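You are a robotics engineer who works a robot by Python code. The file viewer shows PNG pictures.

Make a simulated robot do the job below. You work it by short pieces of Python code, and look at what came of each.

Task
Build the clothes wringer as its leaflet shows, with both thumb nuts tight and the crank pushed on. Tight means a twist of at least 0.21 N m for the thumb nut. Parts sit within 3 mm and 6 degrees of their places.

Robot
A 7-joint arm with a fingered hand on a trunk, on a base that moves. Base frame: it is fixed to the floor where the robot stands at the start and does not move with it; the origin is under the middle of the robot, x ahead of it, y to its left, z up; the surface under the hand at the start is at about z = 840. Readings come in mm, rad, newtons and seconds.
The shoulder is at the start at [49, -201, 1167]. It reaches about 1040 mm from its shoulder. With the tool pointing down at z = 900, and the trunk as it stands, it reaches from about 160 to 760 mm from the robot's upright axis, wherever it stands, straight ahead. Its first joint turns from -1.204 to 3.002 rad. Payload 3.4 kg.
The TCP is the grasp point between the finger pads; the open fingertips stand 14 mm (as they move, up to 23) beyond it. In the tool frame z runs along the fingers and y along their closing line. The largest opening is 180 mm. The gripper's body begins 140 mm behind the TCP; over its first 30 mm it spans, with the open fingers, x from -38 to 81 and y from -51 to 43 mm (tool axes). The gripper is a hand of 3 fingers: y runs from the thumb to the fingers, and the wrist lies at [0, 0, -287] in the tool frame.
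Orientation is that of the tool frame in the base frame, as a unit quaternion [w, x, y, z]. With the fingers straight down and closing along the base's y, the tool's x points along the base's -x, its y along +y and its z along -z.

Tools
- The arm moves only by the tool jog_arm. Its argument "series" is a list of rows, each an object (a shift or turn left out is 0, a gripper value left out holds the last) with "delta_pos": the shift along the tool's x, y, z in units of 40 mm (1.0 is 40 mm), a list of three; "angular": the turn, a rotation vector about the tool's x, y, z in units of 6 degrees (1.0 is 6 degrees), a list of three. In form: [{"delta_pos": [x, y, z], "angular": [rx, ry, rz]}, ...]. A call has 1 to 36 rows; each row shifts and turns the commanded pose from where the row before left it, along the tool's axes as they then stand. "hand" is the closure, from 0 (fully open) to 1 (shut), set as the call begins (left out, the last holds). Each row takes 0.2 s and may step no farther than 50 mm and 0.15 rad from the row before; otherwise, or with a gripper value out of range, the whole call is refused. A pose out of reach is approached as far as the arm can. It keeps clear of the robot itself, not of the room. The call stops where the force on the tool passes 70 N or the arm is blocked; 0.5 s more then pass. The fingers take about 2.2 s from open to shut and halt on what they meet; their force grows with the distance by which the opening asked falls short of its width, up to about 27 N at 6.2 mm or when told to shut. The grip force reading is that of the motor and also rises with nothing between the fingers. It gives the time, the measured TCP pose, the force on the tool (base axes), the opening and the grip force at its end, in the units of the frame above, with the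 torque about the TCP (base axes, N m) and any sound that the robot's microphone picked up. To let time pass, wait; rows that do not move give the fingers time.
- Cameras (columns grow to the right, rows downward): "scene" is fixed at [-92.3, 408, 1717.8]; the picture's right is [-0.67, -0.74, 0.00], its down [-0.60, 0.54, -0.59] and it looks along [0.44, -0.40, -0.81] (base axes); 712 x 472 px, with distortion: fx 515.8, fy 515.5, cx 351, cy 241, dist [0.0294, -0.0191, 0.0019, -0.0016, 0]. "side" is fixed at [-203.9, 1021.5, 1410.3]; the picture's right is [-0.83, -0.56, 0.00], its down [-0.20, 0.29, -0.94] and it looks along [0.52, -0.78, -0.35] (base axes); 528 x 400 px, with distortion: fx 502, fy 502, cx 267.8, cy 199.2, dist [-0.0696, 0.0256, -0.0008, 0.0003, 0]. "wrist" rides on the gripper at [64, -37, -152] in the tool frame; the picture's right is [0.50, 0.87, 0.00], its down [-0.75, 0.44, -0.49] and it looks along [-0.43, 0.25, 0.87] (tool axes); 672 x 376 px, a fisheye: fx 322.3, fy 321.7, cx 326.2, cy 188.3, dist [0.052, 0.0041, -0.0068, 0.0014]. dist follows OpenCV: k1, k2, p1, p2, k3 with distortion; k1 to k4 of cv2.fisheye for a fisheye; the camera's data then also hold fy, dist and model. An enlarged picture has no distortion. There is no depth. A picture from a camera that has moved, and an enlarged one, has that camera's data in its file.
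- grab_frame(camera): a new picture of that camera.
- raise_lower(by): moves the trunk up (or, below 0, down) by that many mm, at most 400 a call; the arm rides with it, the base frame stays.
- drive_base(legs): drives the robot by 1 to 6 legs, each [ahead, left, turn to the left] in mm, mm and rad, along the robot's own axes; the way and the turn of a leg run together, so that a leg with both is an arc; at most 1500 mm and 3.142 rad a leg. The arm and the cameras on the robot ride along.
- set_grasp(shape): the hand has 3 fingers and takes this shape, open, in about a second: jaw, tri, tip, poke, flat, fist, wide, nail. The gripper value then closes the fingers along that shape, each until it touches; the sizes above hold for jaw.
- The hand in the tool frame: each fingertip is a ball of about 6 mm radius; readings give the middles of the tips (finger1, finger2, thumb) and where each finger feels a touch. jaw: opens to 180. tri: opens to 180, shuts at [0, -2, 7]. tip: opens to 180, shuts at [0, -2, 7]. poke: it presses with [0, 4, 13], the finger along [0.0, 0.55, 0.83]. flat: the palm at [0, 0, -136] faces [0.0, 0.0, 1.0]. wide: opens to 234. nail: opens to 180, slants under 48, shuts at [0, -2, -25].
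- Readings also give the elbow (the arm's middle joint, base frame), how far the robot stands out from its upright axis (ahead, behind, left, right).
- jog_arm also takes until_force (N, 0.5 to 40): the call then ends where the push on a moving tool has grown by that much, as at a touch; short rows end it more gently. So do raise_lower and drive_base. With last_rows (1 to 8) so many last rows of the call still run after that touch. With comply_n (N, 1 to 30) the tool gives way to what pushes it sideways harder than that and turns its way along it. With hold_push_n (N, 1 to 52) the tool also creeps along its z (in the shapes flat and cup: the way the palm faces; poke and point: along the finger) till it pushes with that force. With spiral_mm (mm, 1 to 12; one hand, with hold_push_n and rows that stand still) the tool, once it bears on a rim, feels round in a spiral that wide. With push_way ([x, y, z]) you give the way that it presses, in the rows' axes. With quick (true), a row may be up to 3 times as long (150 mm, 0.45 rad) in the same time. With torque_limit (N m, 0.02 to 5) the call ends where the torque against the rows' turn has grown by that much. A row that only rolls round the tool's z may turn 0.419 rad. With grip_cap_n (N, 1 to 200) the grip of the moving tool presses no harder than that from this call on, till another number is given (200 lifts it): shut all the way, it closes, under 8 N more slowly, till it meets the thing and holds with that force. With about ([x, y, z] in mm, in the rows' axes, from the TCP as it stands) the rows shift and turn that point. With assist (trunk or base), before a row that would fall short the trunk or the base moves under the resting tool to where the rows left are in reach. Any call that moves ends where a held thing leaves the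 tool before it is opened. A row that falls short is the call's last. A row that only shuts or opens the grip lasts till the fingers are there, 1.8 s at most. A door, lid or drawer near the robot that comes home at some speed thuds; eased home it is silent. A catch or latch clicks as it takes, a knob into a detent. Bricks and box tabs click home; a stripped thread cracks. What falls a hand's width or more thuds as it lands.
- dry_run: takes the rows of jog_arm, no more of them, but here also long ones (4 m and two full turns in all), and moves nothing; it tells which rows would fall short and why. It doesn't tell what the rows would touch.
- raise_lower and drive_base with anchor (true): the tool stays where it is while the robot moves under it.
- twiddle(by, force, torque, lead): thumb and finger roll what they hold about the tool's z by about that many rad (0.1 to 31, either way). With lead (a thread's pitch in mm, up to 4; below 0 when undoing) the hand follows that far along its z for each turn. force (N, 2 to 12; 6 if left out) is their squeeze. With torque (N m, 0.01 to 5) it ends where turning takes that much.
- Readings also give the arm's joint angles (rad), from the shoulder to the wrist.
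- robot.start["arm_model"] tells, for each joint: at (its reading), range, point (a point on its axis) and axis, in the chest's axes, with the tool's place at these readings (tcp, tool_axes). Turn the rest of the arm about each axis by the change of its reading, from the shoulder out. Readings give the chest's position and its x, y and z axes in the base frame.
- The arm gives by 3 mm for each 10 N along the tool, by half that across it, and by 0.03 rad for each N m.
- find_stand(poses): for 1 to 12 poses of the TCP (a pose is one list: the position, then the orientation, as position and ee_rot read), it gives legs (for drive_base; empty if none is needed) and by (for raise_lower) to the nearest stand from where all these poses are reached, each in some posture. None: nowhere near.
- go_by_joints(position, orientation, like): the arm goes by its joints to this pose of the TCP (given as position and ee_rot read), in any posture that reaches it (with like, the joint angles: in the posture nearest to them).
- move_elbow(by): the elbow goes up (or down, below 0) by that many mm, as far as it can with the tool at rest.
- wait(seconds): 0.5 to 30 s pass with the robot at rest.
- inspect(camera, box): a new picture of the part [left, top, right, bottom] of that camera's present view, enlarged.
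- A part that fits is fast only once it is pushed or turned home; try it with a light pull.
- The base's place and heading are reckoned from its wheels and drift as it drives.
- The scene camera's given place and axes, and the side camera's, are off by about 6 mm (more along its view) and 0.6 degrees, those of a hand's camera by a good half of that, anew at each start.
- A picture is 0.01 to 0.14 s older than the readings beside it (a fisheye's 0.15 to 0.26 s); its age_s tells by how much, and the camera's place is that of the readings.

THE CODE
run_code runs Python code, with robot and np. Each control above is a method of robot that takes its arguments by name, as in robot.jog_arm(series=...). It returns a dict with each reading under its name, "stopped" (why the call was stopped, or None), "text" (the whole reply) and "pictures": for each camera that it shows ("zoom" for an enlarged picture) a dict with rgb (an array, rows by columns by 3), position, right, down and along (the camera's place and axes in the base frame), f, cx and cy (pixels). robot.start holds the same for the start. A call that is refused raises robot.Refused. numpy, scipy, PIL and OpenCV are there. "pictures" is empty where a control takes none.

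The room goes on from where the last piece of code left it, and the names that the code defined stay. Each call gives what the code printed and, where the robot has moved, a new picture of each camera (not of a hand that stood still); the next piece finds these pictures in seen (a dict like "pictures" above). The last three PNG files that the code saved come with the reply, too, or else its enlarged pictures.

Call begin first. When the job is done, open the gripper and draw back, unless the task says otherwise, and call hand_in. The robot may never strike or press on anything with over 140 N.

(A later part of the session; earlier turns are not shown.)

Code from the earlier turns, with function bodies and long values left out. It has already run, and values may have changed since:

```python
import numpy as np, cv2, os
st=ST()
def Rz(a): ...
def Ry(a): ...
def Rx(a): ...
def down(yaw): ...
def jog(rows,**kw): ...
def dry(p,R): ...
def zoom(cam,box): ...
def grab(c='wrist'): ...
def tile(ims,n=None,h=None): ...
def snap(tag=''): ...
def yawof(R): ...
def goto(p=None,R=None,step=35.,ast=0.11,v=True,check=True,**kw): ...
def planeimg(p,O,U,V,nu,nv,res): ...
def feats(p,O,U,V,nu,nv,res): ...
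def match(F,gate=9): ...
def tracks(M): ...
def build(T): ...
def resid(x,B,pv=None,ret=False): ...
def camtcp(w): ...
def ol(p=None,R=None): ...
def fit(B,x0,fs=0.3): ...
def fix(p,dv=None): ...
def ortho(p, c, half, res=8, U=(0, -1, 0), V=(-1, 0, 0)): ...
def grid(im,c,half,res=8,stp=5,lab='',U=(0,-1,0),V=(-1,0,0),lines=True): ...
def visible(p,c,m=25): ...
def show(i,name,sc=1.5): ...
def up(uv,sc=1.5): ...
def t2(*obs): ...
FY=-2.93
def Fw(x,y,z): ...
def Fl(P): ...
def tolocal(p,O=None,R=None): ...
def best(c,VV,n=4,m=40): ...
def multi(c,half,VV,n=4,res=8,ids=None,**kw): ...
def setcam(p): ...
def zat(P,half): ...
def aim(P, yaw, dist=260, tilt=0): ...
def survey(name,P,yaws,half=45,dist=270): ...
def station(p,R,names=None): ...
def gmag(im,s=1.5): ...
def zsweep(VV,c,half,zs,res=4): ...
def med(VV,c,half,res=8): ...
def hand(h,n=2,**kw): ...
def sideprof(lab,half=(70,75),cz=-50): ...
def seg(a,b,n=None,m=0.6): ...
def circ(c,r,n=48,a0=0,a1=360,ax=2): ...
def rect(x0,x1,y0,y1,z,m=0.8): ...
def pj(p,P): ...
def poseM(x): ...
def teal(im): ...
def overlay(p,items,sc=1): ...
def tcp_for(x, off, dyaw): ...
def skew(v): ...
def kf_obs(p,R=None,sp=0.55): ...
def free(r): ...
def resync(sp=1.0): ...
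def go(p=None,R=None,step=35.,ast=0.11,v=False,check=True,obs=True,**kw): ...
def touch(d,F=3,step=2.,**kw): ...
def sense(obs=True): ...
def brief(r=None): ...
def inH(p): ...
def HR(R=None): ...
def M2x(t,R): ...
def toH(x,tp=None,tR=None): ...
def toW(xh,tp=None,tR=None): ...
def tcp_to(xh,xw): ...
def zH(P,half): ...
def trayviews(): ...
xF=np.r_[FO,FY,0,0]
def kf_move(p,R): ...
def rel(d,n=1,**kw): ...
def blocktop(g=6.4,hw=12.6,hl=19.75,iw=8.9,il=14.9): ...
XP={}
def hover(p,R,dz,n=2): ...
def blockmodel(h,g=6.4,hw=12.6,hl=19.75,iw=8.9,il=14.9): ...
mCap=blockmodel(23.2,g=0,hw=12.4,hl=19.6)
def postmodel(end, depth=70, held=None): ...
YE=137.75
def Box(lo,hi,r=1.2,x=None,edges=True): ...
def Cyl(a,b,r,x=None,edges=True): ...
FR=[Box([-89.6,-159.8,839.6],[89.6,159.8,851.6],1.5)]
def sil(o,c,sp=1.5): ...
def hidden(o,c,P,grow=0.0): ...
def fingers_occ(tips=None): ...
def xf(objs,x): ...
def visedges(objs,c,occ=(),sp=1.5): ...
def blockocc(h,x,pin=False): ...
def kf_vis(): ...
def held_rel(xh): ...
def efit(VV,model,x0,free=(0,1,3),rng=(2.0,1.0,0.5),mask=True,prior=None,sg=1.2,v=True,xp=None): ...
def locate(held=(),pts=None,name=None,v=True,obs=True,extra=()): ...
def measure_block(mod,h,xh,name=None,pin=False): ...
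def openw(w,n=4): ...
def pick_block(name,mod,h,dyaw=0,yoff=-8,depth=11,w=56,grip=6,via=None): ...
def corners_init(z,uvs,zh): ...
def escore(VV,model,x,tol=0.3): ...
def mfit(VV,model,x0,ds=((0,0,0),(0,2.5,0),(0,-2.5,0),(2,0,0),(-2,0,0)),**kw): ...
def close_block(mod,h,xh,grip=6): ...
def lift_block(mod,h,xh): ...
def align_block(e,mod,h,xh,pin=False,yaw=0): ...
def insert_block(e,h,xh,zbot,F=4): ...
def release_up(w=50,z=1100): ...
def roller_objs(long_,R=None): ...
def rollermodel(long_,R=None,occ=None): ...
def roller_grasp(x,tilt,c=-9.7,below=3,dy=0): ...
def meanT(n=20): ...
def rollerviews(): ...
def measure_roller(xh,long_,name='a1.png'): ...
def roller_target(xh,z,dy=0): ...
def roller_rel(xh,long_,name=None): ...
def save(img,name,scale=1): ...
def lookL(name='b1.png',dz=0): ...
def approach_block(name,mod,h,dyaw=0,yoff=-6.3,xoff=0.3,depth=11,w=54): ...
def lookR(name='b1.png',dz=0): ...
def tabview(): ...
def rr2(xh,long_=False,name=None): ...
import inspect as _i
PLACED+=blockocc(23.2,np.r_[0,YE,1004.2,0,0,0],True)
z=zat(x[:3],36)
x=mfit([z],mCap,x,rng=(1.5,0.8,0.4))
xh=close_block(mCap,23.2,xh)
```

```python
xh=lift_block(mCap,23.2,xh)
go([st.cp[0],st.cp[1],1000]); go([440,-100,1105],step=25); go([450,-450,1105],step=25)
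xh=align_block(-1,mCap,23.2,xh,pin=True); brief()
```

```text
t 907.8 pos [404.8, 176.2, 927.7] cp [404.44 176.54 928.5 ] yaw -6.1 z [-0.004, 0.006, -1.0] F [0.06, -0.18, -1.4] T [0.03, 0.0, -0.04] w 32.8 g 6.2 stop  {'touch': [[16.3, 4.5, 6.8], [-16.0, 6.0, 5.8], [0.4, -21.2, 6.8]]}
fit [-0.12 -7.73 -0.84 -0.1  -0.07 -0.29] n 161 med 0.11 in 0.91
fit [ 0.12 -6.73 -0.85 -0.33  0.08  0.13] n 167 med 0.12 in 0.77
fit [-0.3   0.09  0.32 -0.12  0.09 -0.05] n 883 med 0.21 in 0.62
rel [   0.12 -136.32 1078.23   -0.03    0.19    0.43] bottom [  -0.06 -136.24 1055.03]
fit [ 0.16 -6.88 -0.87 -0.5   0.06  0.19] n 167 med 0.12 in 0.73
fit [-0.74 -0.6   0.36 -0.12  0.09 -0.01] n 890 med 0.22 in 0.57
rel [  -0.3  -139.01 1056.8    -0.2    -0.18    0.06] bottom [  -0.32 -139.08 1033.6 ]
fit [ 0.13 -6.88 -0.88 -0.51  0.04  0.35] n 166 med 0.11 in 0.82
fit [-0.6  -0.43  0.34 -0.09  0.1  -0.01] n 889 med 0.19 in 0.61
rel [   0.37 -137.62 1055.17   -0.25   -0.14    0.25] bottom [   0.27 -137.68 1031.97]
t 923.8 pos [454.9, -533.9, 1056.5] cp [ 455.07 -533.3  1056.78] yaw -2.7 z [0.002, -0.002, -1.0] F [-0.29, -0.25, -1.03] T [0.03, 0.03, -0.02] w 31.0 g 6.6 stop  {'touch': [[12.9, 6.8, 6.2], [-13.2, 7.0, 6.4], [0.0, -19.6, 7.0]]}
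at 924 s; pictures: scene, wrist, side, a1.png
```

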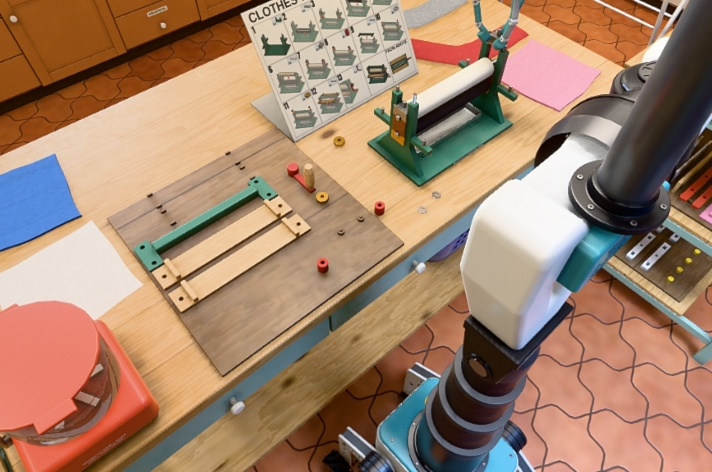

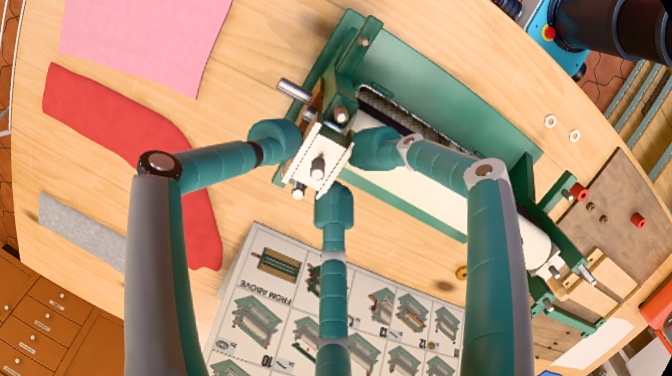

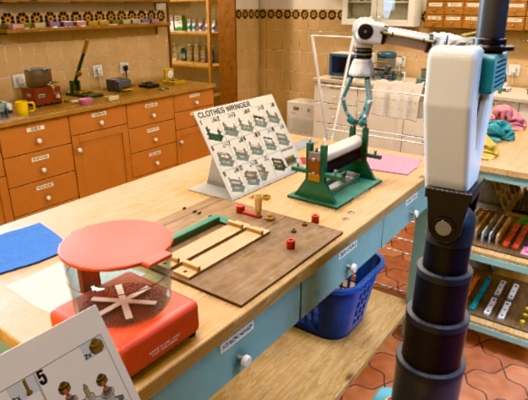

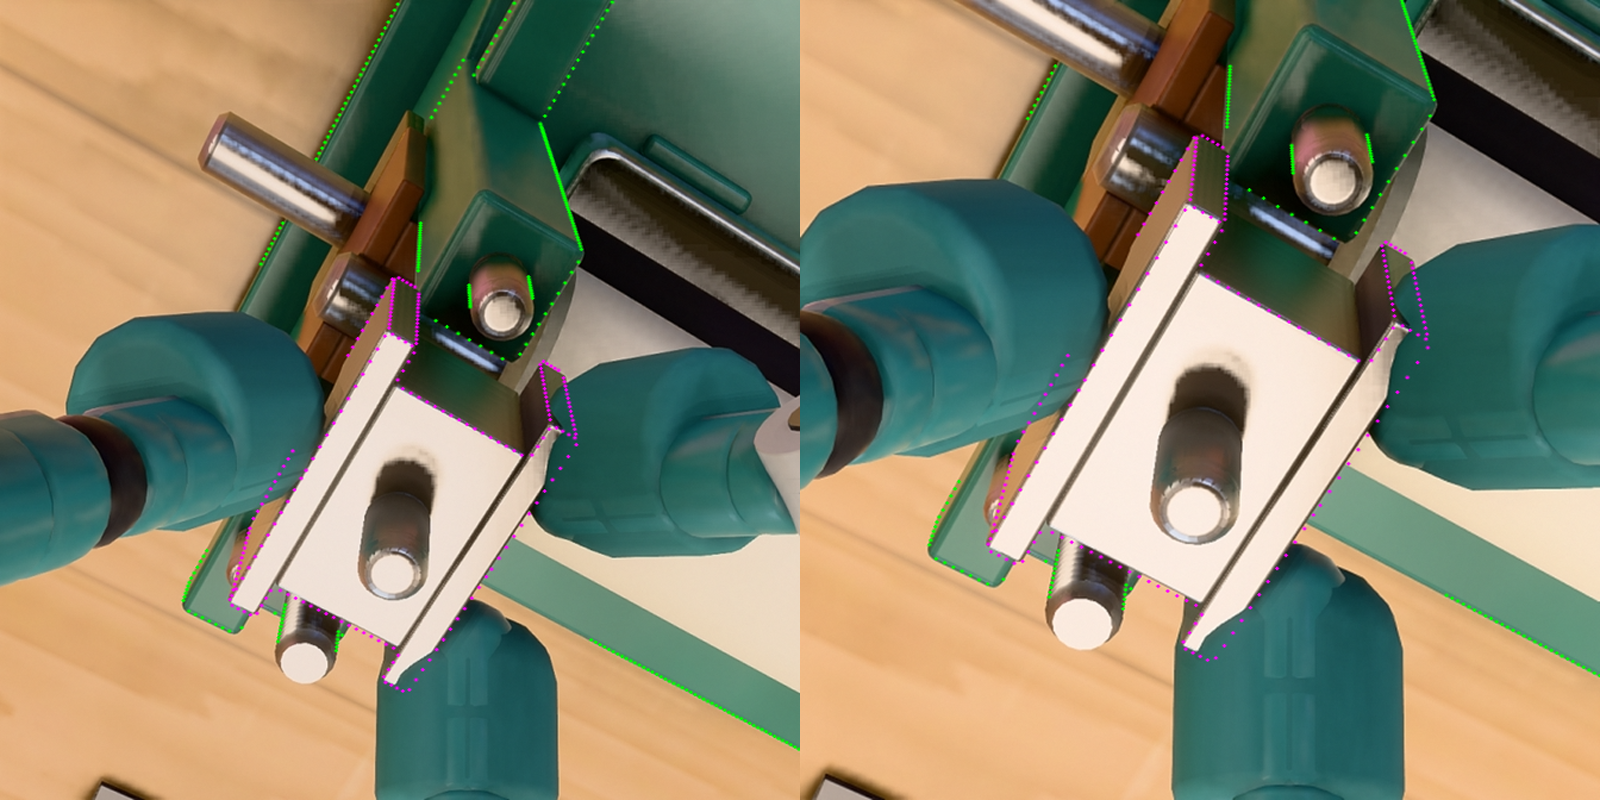

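```python
r=touch([0,0,-12],2.5,1); brief()
if not r['stopped']:
    r=touch([0,0,-33],2.5,2); brief()
lookR()
```

```text
t 926.5 pos [453.3, -533.6, 1045.2] cp [ 455.07 -533.3  1044.78] yaw -2.7 z [0.002, -0.002, -1.0] F [1.2, -0.4, -2.9] T [0.01, 0.05, -0.03] w 31.0 g 6.2 stop  {'touch': [[12.1, 6.1, 5.6], [-13.3, 5.8, 5.7], [0.0, -19.8, 7.6]]}
t 930.2 pos [455.3, -533.1, 1014.4] cp [ 455.07 -533.3  1011.78] yaw -2.7 z [0.004, -0.002, -1.0] F [-0.4, -0.1, 1.6] T [0.04, 0.04, -0.01] w 31.7 g 6.1 stop  {'touch': [[10.9, 9.1, 7.5], [-12.4, 5.9, 6.1], [0.3, -19.7, 7.0]]}
at 930 s; pictures: scene, wrist, side, b1.png
```

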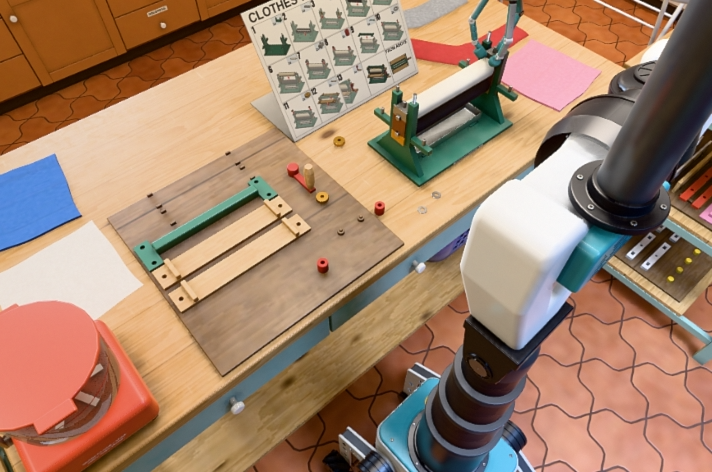

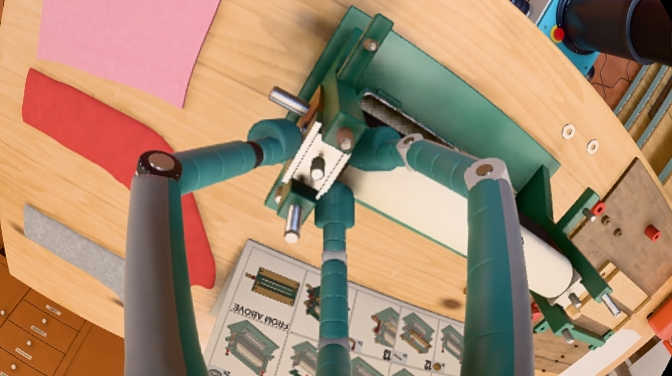

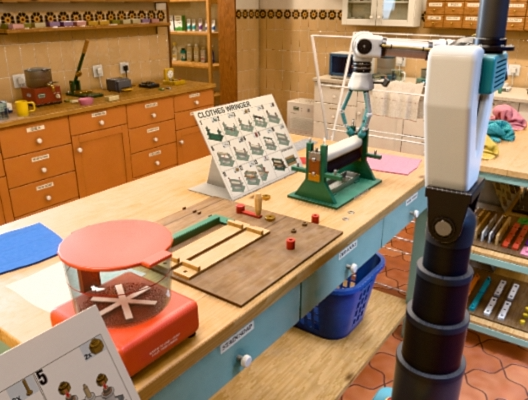

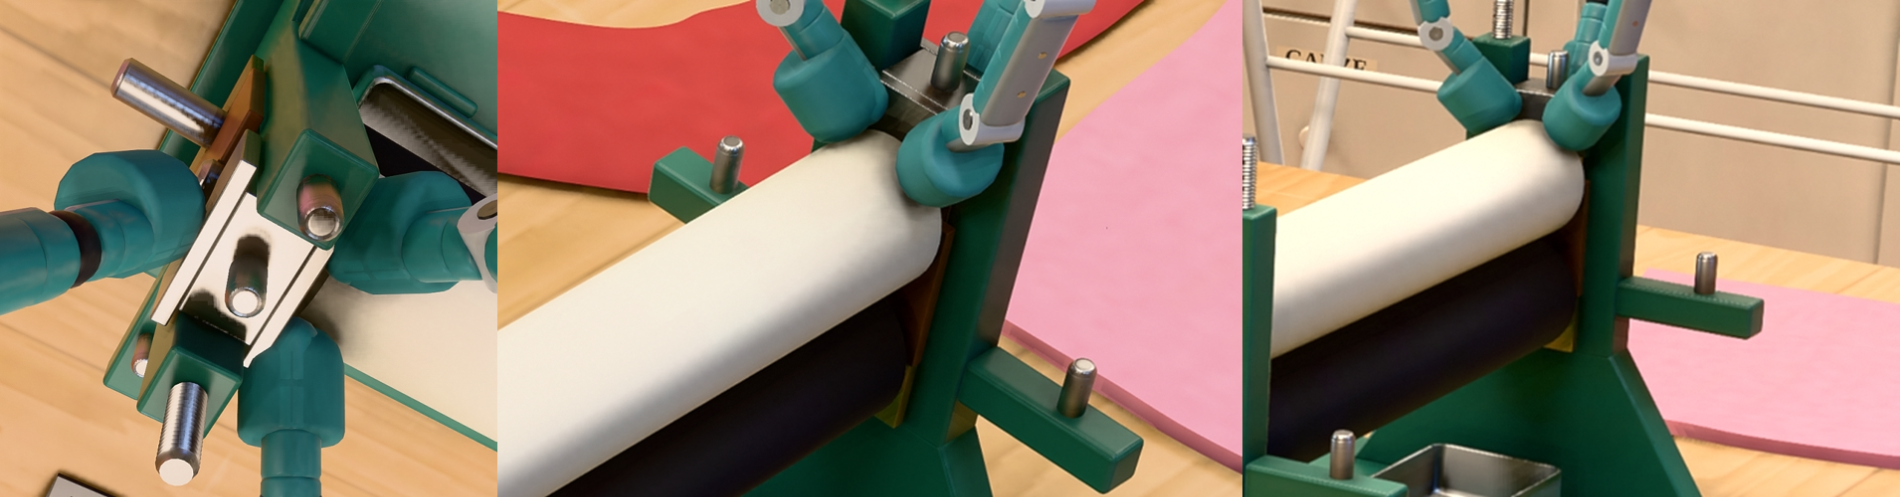

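```python
rel([0,0,2.0]); release_up(w=50,z=1085); brief(); sense(); lookR()
```

```text
t 935.2 pos [456.0, -534.2, 1084.2] cp [ 455.72 -533.93 1084.42] yaw -2.7 z [0.004, -0.002, -1.0] F [0.1, -0.2, 0.5] T [0.0, 0.0, 0.01] w 49.2 g 0.1 stop  {}
at 936 s; pictures: scene, wrist, side, b1.png
```

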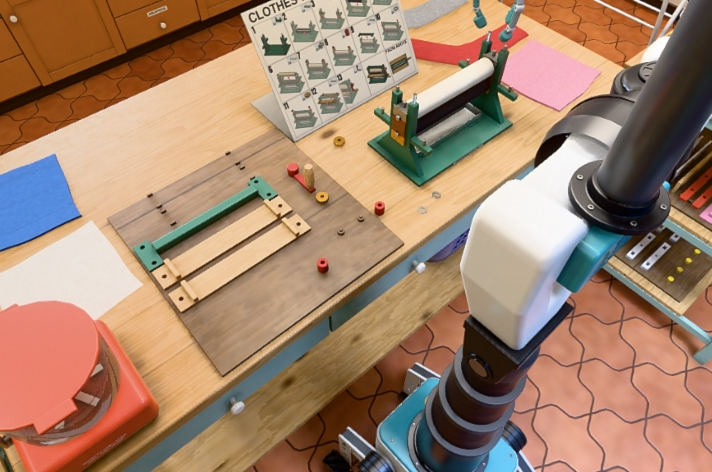

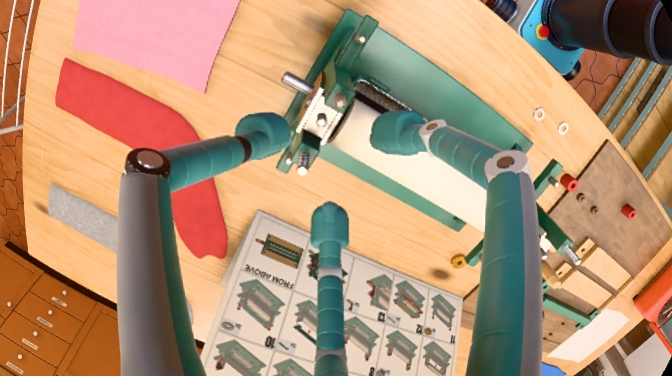

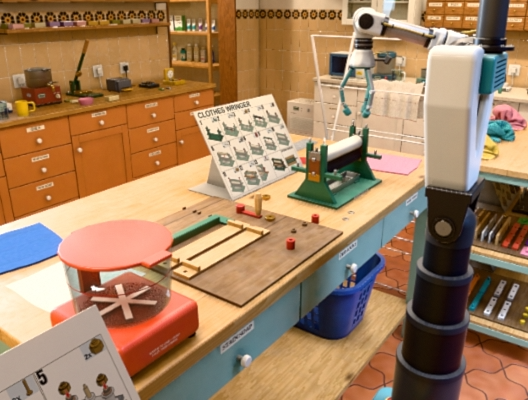

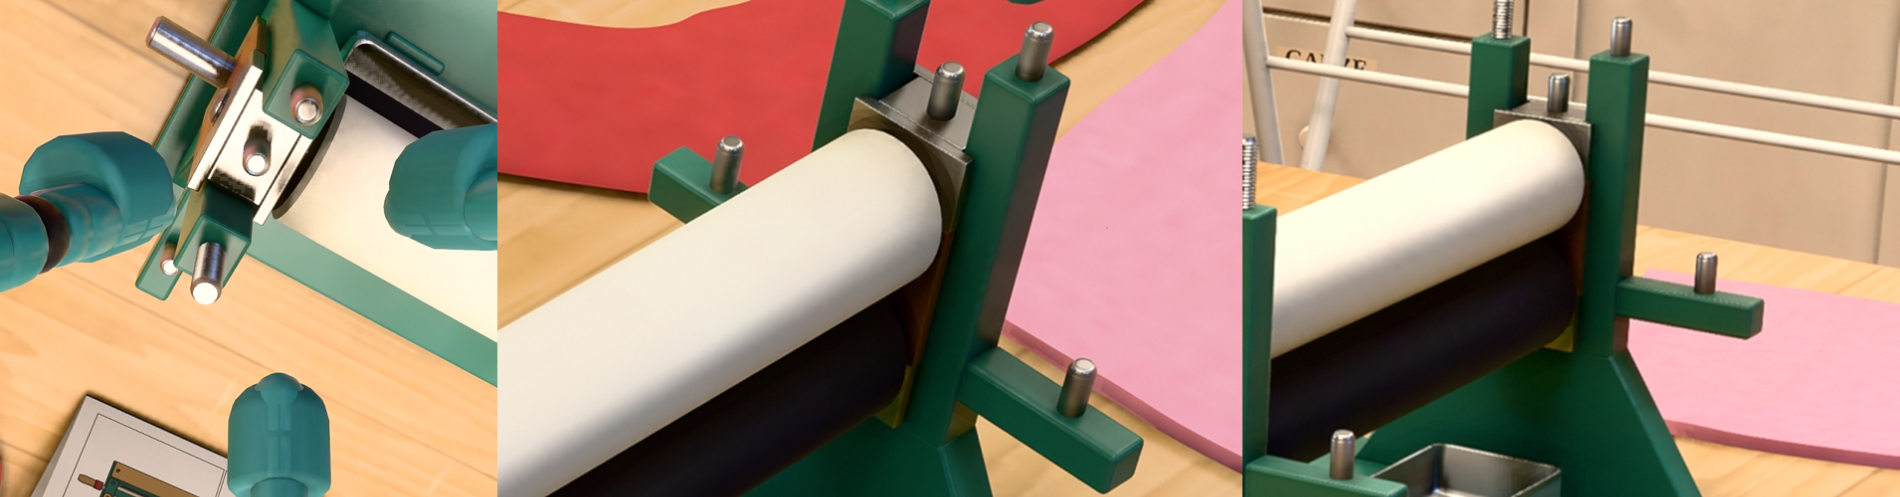

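```python
PLACED+=blockocc(23.2,np.r_[0,-YE,1004.2,0,0,0],True)
def meas_cap(e):
    sense(); locate(); x0=np.r_[Fw(0,e*YE,1004.2),FY,0,0]
    z=inH(zat(x0[:3],34)); objs=xf(FR,toH(xF))+fingers_occ()
    xh=efit([z],mCap,toH(x0),free=(0,1,2,3),rng=(1.0,0.6,0.3),prior=[1,1,1,2]); print('cap',e,held_rel(xh)); return overlay(z,[(mCap,xh)])
ims=[]
p=Fw(0,-YE,1065); go(p,step=10); ims.append(meas_cap(-1))
go(Fw(0,-YE,1095)); go(Fw(0,YE,1095)); go(Fw(0,YE,1065),step=10); ims.append(meas_cap(1)); go(Fw(0,YE,1095))
save(tile(ims,2,700),'a1.png')
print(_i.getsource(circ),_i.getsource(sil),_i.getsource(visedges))
```

```text
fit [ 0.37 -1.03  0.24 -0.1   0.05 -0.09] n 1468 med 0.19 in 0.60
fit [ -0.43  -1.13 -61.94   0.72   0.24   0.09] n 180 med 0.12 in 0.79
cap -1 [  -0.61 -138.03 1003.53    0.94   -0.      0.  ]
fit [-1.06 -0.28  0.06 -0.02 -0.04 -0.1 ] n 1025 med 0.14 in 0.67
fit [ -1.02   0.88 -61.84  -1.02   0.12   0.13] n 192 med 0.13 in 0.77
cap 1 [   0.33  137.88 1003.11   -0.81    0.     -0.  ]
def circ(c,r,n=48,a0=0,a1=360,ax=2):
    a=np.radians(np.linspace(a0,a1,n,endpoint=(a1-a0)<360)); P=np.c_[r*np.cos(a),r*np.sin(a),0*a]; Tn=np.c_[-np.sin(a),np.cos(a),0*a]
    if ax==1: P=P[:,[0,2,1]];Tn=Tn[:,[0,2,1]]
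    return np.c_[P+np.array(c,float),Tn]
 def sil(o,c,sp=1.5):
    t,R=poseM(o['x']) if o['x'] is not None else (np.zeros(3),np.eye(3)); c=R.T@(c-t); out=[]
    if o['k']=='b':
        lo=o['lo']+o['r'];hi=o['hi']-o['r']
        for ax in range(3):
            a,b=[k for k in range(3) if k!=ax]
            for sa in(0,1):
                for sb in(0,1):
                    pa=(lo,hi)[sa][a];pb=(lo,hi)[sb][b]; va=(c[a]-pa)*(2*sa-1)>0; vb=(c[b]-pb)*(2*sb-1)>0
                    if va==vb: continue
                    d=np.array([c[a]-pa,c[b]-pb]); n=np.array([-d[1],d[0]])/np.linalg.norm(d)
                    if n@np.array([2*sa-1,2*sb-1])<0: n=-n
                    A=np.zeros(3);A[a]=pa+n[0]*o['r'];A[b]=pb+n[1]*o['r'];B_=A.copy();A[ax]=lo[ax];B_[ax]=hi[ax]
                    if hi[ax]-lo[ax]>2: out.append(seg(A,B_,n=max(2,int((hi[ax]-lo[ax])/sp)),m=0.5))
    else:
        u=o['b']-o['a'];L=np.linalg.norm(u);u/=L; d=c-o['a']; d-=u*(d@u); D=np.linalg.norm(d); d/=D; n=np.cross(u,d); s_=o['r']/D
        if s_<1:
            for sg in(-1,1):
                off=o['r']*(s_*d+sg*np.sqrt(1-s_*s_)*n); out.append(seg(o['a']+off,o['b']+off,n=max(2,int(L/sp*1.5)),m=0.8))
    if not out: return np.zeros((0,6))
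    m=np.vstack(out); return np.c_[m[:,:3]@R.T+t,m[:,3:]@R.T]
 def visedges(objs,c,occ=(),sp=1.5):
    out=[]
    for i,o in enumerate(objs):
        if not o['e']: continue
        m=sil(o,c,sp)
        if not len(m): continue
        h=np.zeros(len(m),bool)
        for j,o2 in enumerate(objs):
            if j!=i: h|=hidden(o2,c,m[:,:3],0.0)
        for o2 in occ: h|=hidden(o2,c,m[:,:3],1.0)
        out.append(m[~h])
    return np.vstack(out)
at 942 s; pictures: scene, wrist, side, a1.png
```

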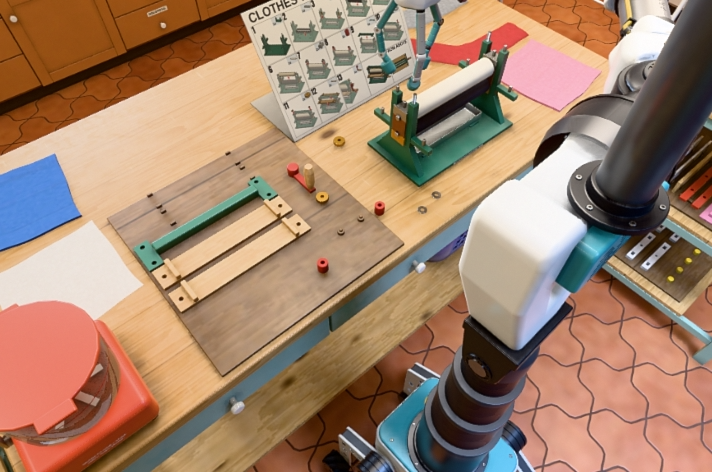

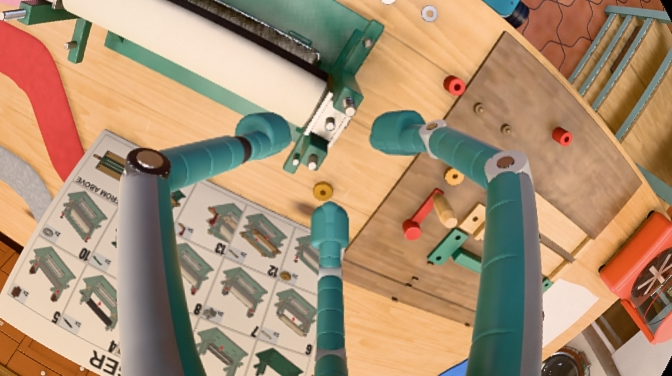

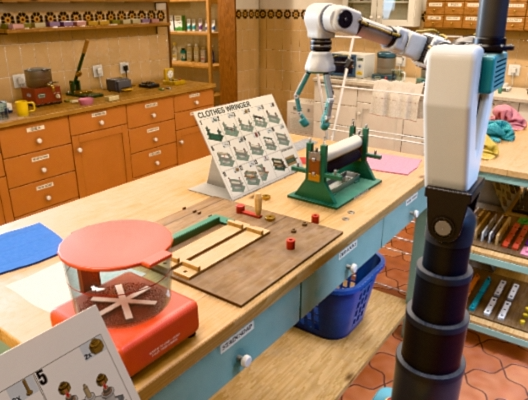

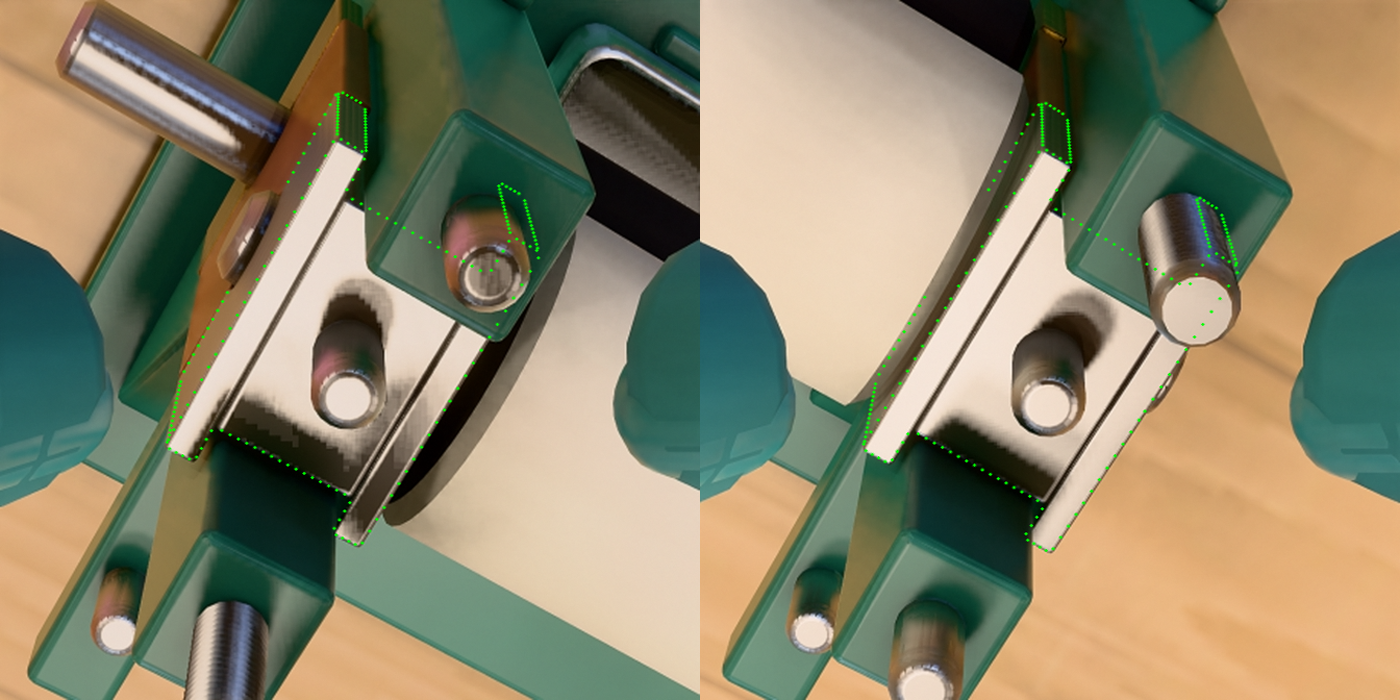

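```python
def cylmodel(r,h,rh,bottom=True):
    def m(p,x):
        t,R=poseM(x); c=R.T@(p['position']-t); a=np.degrees(np.arctan2(c[1],c[0])); da=np.degrees(np.arccos(min(1,r/np.hypot(c[0],c[1]))))
        L=[circ([0,0,0],r,60)]
        if rh: L.append(circ([0,0,0],rh,40))
        if bottom and da>5: L+=[circ([0,0,-h],r,24,a-da+3,a+da-3)]
        if h>5 and da>5: L.append(sil(Cyl([0,0,-h],[0,0,0],r),c))
        return np.vstack(L)
    return m
mRed=cylmodel(11,25,4.6)
XP['red1']=np.array([360.5,63.4,872.5,0,0,0]); XP['red2']=np.array([393.5,-126.3,864.5,0,0,0])
x=XP['red1'].copy(); openw(40)
go([400,-50,1085]); go([x[0],x[1],960],down(FY)); go([x[0],x[1],905],step=20); sense()
z=zat(x[:3],30); x=mfit([z],mRed,x,free=(0,1),rng=(1.5,0.8,0.4)); 
save(overlay(z,[(mRed,x)]),'a1.png'); print(st.r['joint angles'])
```

```text
mfit [360.12  63.74 872.5    0.     0.     0.  ] score 10.5 in 0.92
[1.326, 0.342, -1.658, 2.244, 1.269, -1.595, 0.387]
at 950 s; pictures: scene, wrist, side, a1.png
```

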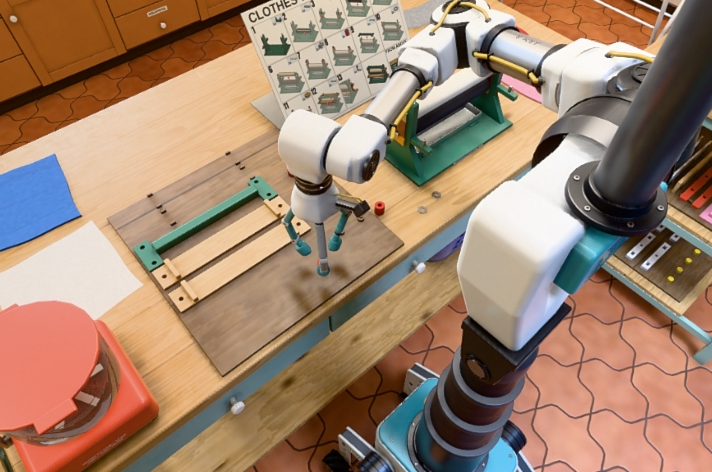

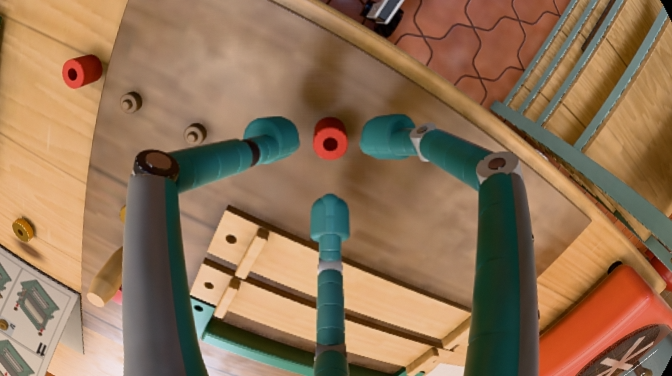

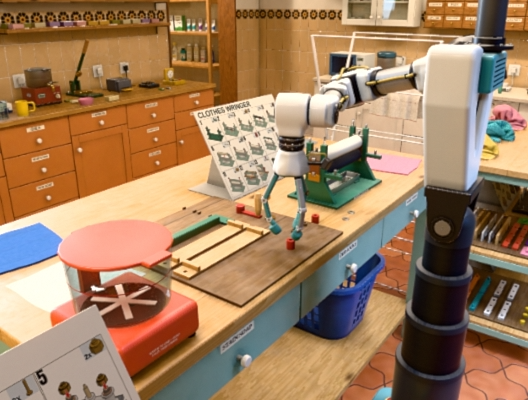

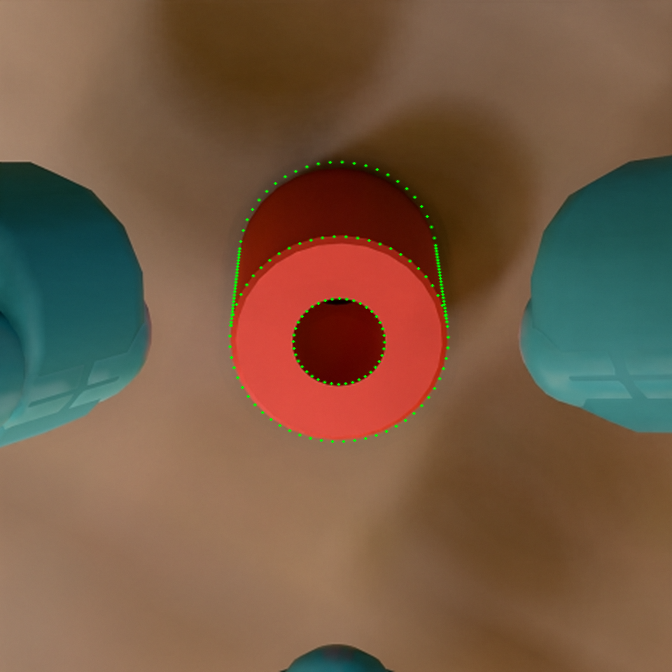

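```python
def redmodel(p,x):
    t,R=poseM(x); c=R.T@(p['position']-t); a=np.degrees(np.arctan2(c[1],c[0])); da=np.degrees(np.arccos(11/np.hypot(c[0],c[1])))
    return np.vstack([circ([0,0,0],4.6,40),circ([0,0,0],10.4,24,a-60,a+60),circ([0,0,-0.6],11,30,a+110,a+250),circ([0,0,-24.2],11,24,a-da+12,a+da-12),sil(Cyl([0,0,-24],[0,0,-1],11),c)])
mRed=redmodel
def servo_round(x,mod,zh,half=28,tol=0.3,F=2,xy=(0,0)):
    # bring a round part to (xy, zh) in H
    p=np.array([x[0],x[1],x[2]-zh])-HR()@np.r_[xy,0]+(st.cp-st.fp)*[1,1,0]
    go(p+[0,0,14],step=15,obs=False); r=touch(p-st.cp,F,2.5); assert not r['stopped'],r['text']
    xh=np.array([xy[0],xy[1],zh,0,0,0.])
    for it in range(6):
        sense(obs=False); z=inH(zH([xy[0],xy[1],zh-6],half)); xh[2]=toH(x)[2]
        xh=mfit([z],mod,xh,free=(0,1,2),rng=(1.2,0.6,0.3),prior=[3,3,.3])
        e=np.array([xh[0]-xy[0],xh[1]-xy[1],xh[2]-zh])
        if np.abs(e[:2]).max()<tol and abs(e[2])<0.6: break
        go(st.cp+HR()@e*0.8,obs=False); xh[:2]=xy
    st.z=z; return xh
XP['red1']=x
xh=servo_round(x,mRed,-4.4)
hand(1-27/180,2,grip_cap_n=4); hand(1,8,grip_cap_n=4); sense(obs=False); brief()
z=inH(zH([0,0,-10],28)); xh=efit([z],mRed,xh,free=(0,1,2,4,5),rng=(1.,0.5,0.3),prior=[2,2,.3,2,2])
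save(tile([overlay(z,[(mRed,xh)]),zoom('side',[272,225,308,261])['rgb']],2,700),'a1.png')
```

```text
mfit [ 0.54  1.07 -3.6   0.    0.    0.  ] score 10.6 in 1.00
mfit [ 0.46 -0.01 -4.02  0.    0.    0.  ] score 10.8 in 0.99
mfit [-0.49 -0.55 -4.9   0.    0.    0.  ] score 10.6 in 0.97
mfit [ 0.71 -0.2  -4.27  0.    0.    0.  ] score 10.9 in 1.00
mfit [ 0.59  0.13 -4.46  0.    0.    0.  ] score 10.9 in 1.00
mfit [-1.13  0.26 -4.68  0.    0.    0.  ] score 10.7 in 0.97
t 961.4 pos [358.4, 63.2, 877.0] cp [360.09  64.21 877.28] yaw -2.7 z [0.004, -0.002, -1.0] F [-0.12, 0.06, 0.13] T [0.0, -0.01, -0.02] w 17.5 g 2.9 stop  {'touch': [[9.1, 4.6, 7.0], [-10.6, 4.5, 7.5], [-1.1, -10.8, 6.6]]}
fit [ 1.27  0.17 -4.71  0.    0.66 -0.02] n 102 med 0.05 in 0.98
at 961 s; pictures: scene, wrist, side, a1.png
```

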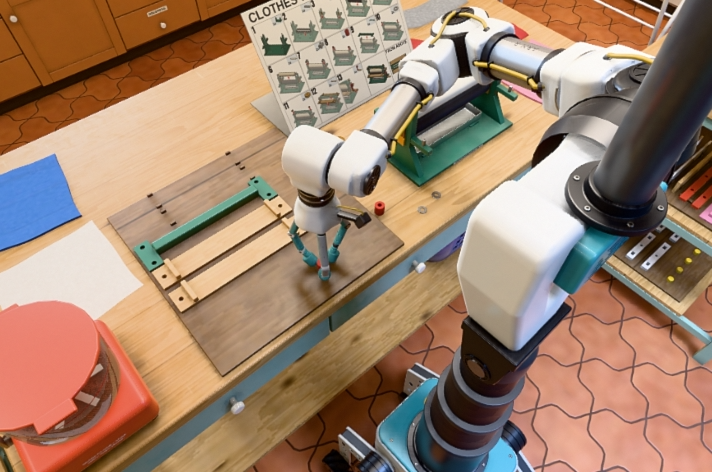

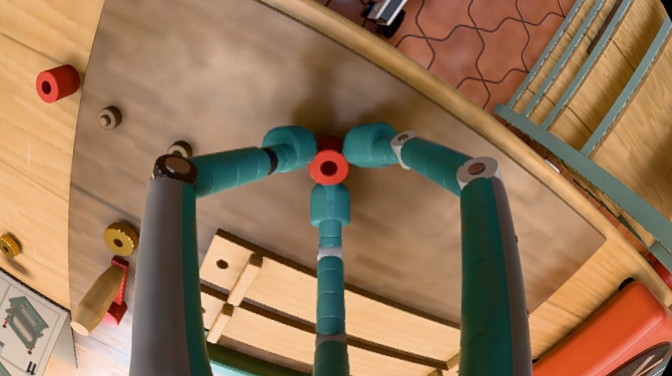

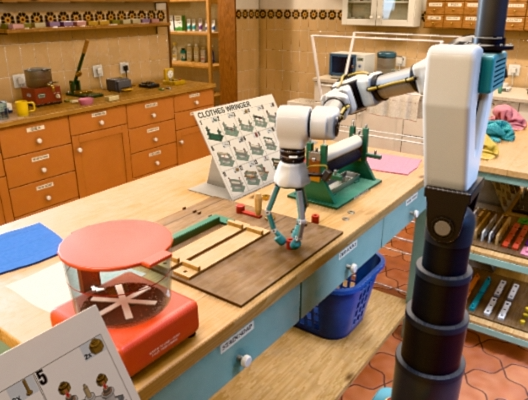

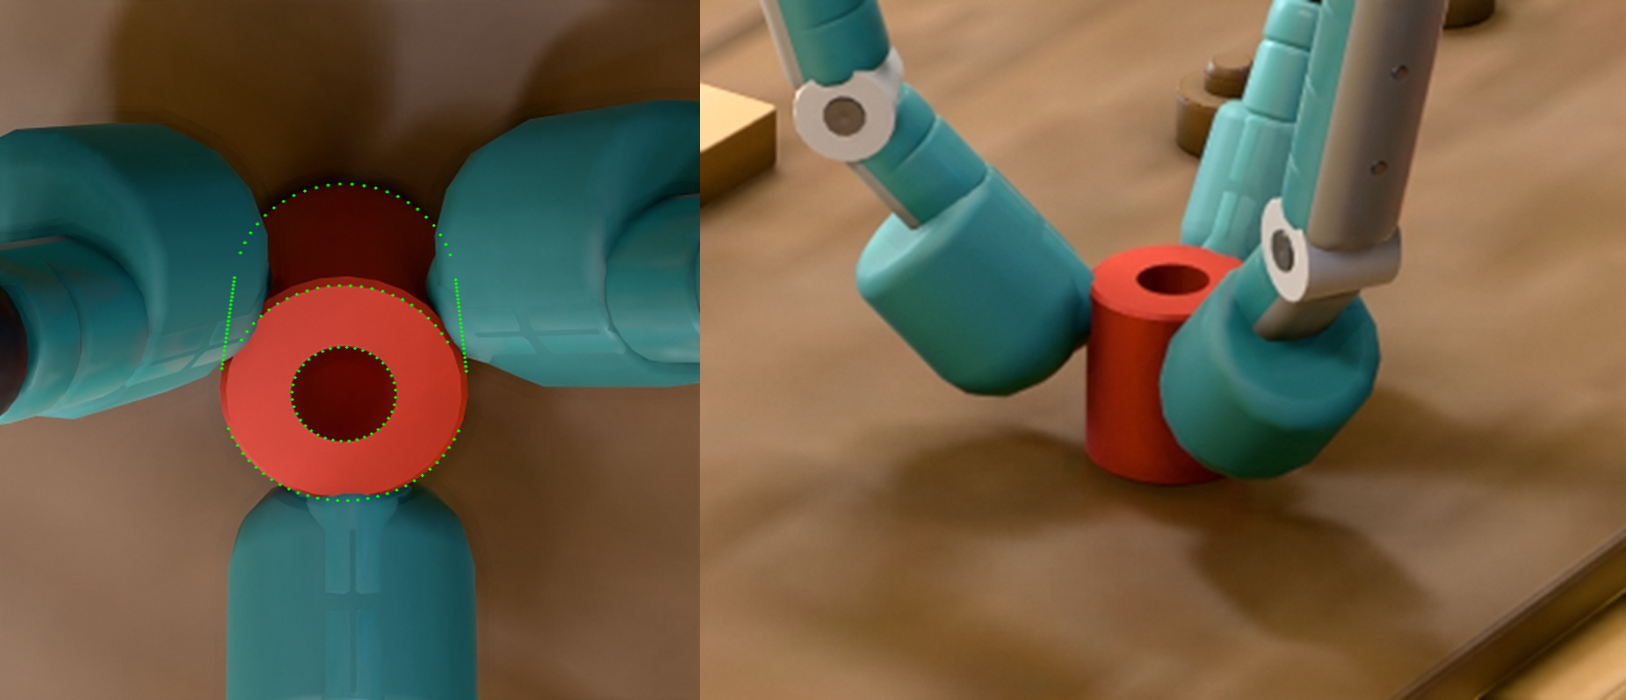

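```python
def meas_round(mod,h,xh,r,name=None,half=28,prior=(1,1,.15,1.5,1.5),pts=None):
    sense(); z=inH(zH([xh[0],xh[1],xh[2]-h/3],half))
    xh=efit([z],mod,xh,free=(0,1,2,4,5),rng=(0.9,0.5,0.3),prior=list(prior))
    locate(xf([Cyl([0,0,-h],[0,0,0],r)],xh),pts=pts)
    t,R=poseM(toW(xh)); st.bot=Fl(t+R@[0,0,-h]); print('rel',held_rel(xh),'bottom',st.bot)
    if name: save(tile([overlay(st.VV[0],[st.mo,(mod,xh)]),overlay(z,[st.mo,(mod,xh)])],2,800),name)
    return xh
def align_round(tl,mod,h,xh,r,yaw,gap=4,tol=0.35,n=6,**kw):
    tl=np.array(tl,float); R=down(yaw); t,Rr=poseM(xh); b=t+Rr@[0,0,-h]; p=Fw(*tl)-HR(R)@b
    zt=max(p[2]+45,1090); go([st.cp[0],st.cp[1],zt],step=25); go([p[0],p[1],zt],R,step=25); go(p+[0,0,20],R,step=15)
    xh=meas_round(mod,h,xh,r,**kw); e=st.bot-tl
    r_=touch(-Rz(FY)@e*[1,1,1]+[0,0,gap+1.5],2.5,3); assert not r_['stopped'],r_['text']
    for it in range(n):
        xh=meas_round(mod,h,xh,r,'a1.png',**kw); e=st.bot-tl
        if np.abs(e[:2]).max()<tol: break
        rel(Rz(FY)@np.array([-e[0]*0.7,-e[1]*0.7,-0.6 if e[2]>gap-1 else 0]))
    print('err',e); return xh
go(st.cp+[0,0,8],step=4); go(st.cp+[0,0,50],step=20); sense(); st.load=np.array([0,0,st.r['mean force'][2]]); brief()
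xh=align_round([0.3,137.9,1013.9],mRed,25,xh,11,FY); brief()
```

```text
t 963.9 pos [359.0, 64.7, 934.4] cp [358.22  64.18 934.79] yaw -2.7 z [0.004, -0.002, -1.0] F [-0.12, -0.21, -0.2] T [-0.02, -0.03, 0.05] w 17.2 g 3.1 stop  {'touch': [[8.7, 5.5, 8.5], [-9.4, 4.8, 6.9], [0.2, -12.0, 7.3]]}
fit [ 1.08  0.31 -4.7   0.    0.86 -2.11] n 102 med 0.05 in 0.99
fit [-0.58  0.08  0.26  0.03 -0.01 -0.02] n 590 med 0.17 in 0.70
rel [   0.73  137.83 1057.93   -0.29    0.99   -1.92] bottom [   1.57  138.26 1032.95]
fit [ 1.79  0.46 -4.69  0.    0.52 -0.53] n 101 med 0.05 in 0.98
fit [-0.55  0.94  0.22  0.07 -0.04 -0.13] n 589 med 0.15 in 0.62
rel [   0.58  137.62 1044.74   -0.34    0.68   -0.26] bottom [   0.7   137.92 1019.74]
fit [ 1.61  0.45 -4.68  0.    0.21 -1.13] n 101 med 0.05 in 0.99
fit [-0.57  0.8   0.27  0.05 -0.03 -0.12] n 573 med 0.15 in 0.67
rel [   0.07  137.83 1044.3    -0.32    0.35   -0.88] bottom [   0.45  137.98 1019.3 ]
err [0.15 0.08 5.4 ]
t 973.9 pos [467.0, -264.3, 1049.4] cp [ 467.08 -265.43 1049.09] yaw -3.2 z [-0.004, 0.002, -1.0] F [-0.27, -0.35, -0.17] T [0.02, -0.04, -0.01] w 17.9 g 3.3 stop  {'touch': [[8.0, 6.1, 7.3], [-10.8, 4.4, 6.7], [-0.9, -10.1, 6.7]]}
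at 974 s; pictures: scene, wrist, side, a1.png
```

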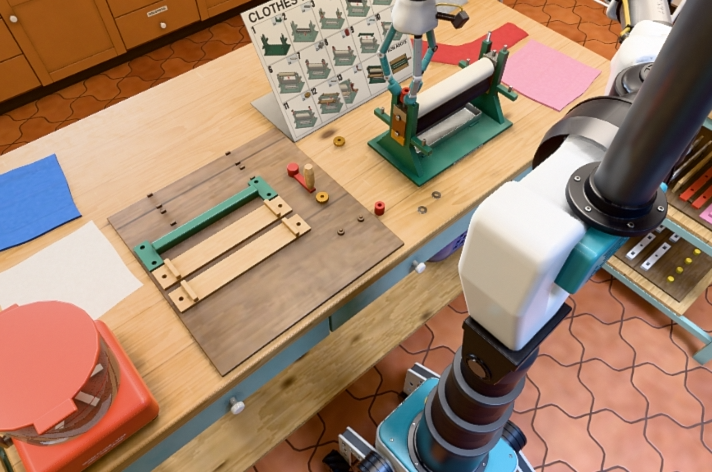

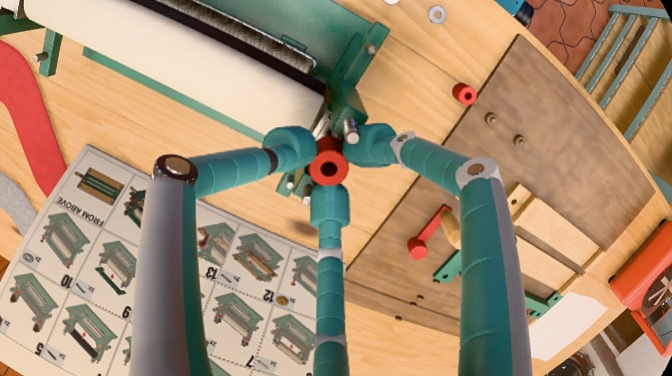

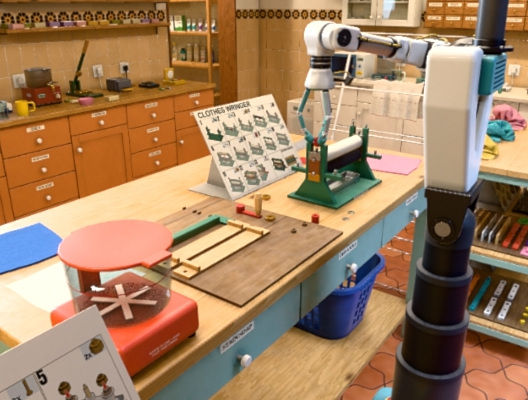

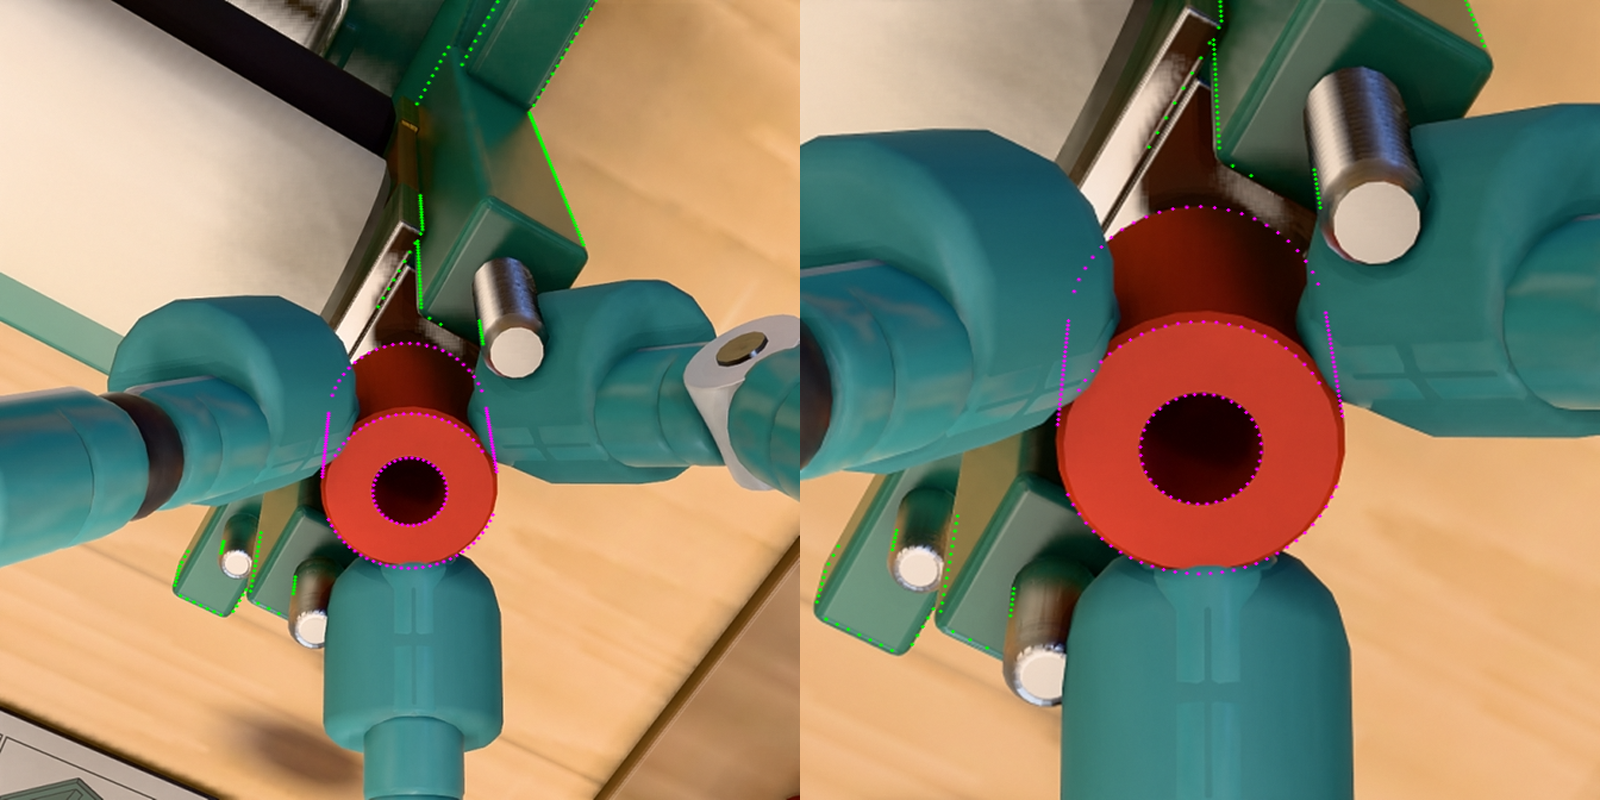

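```python
r=touch([0,0,-8.5],1.8,0.8); brief()
xh=meas_round(mRed,25,xh,11)
lookL(dz=-8)
```

```text
t 976.8 pos [467.5, -264.8, 1041.4] cp [ 467.08 -265.43 1041.4 ] yaw -3.2 z [-0.004, 0.002, -1.0] F [1.2, 0.3, 0.8] T [-0.02, -0.04, 0.01] w 18.5 g 2.8 stop stopped in row 11: the force on the tool changed by as much  {'touch': [[10.2, 4.6, 9.5], [-9.8, 4.6, 7.1], [-0.9, -9.9, 6.2]]}
fit [ 2.2   0.19 -4.67  0.    0.97  0.01] n 92 med 0.05 in 0.99
fit [-0.2  -0.11  0.28  0.02 -0.06 -0.05] n 603 med 0.13 in 0.77
rel [   0.97  138.04 1036.12   -0.27    1.16    0.22] bottom [   0.87  138.55 1011.12]
at 977 s; pictures: scene, wrist, side, b1.png
```

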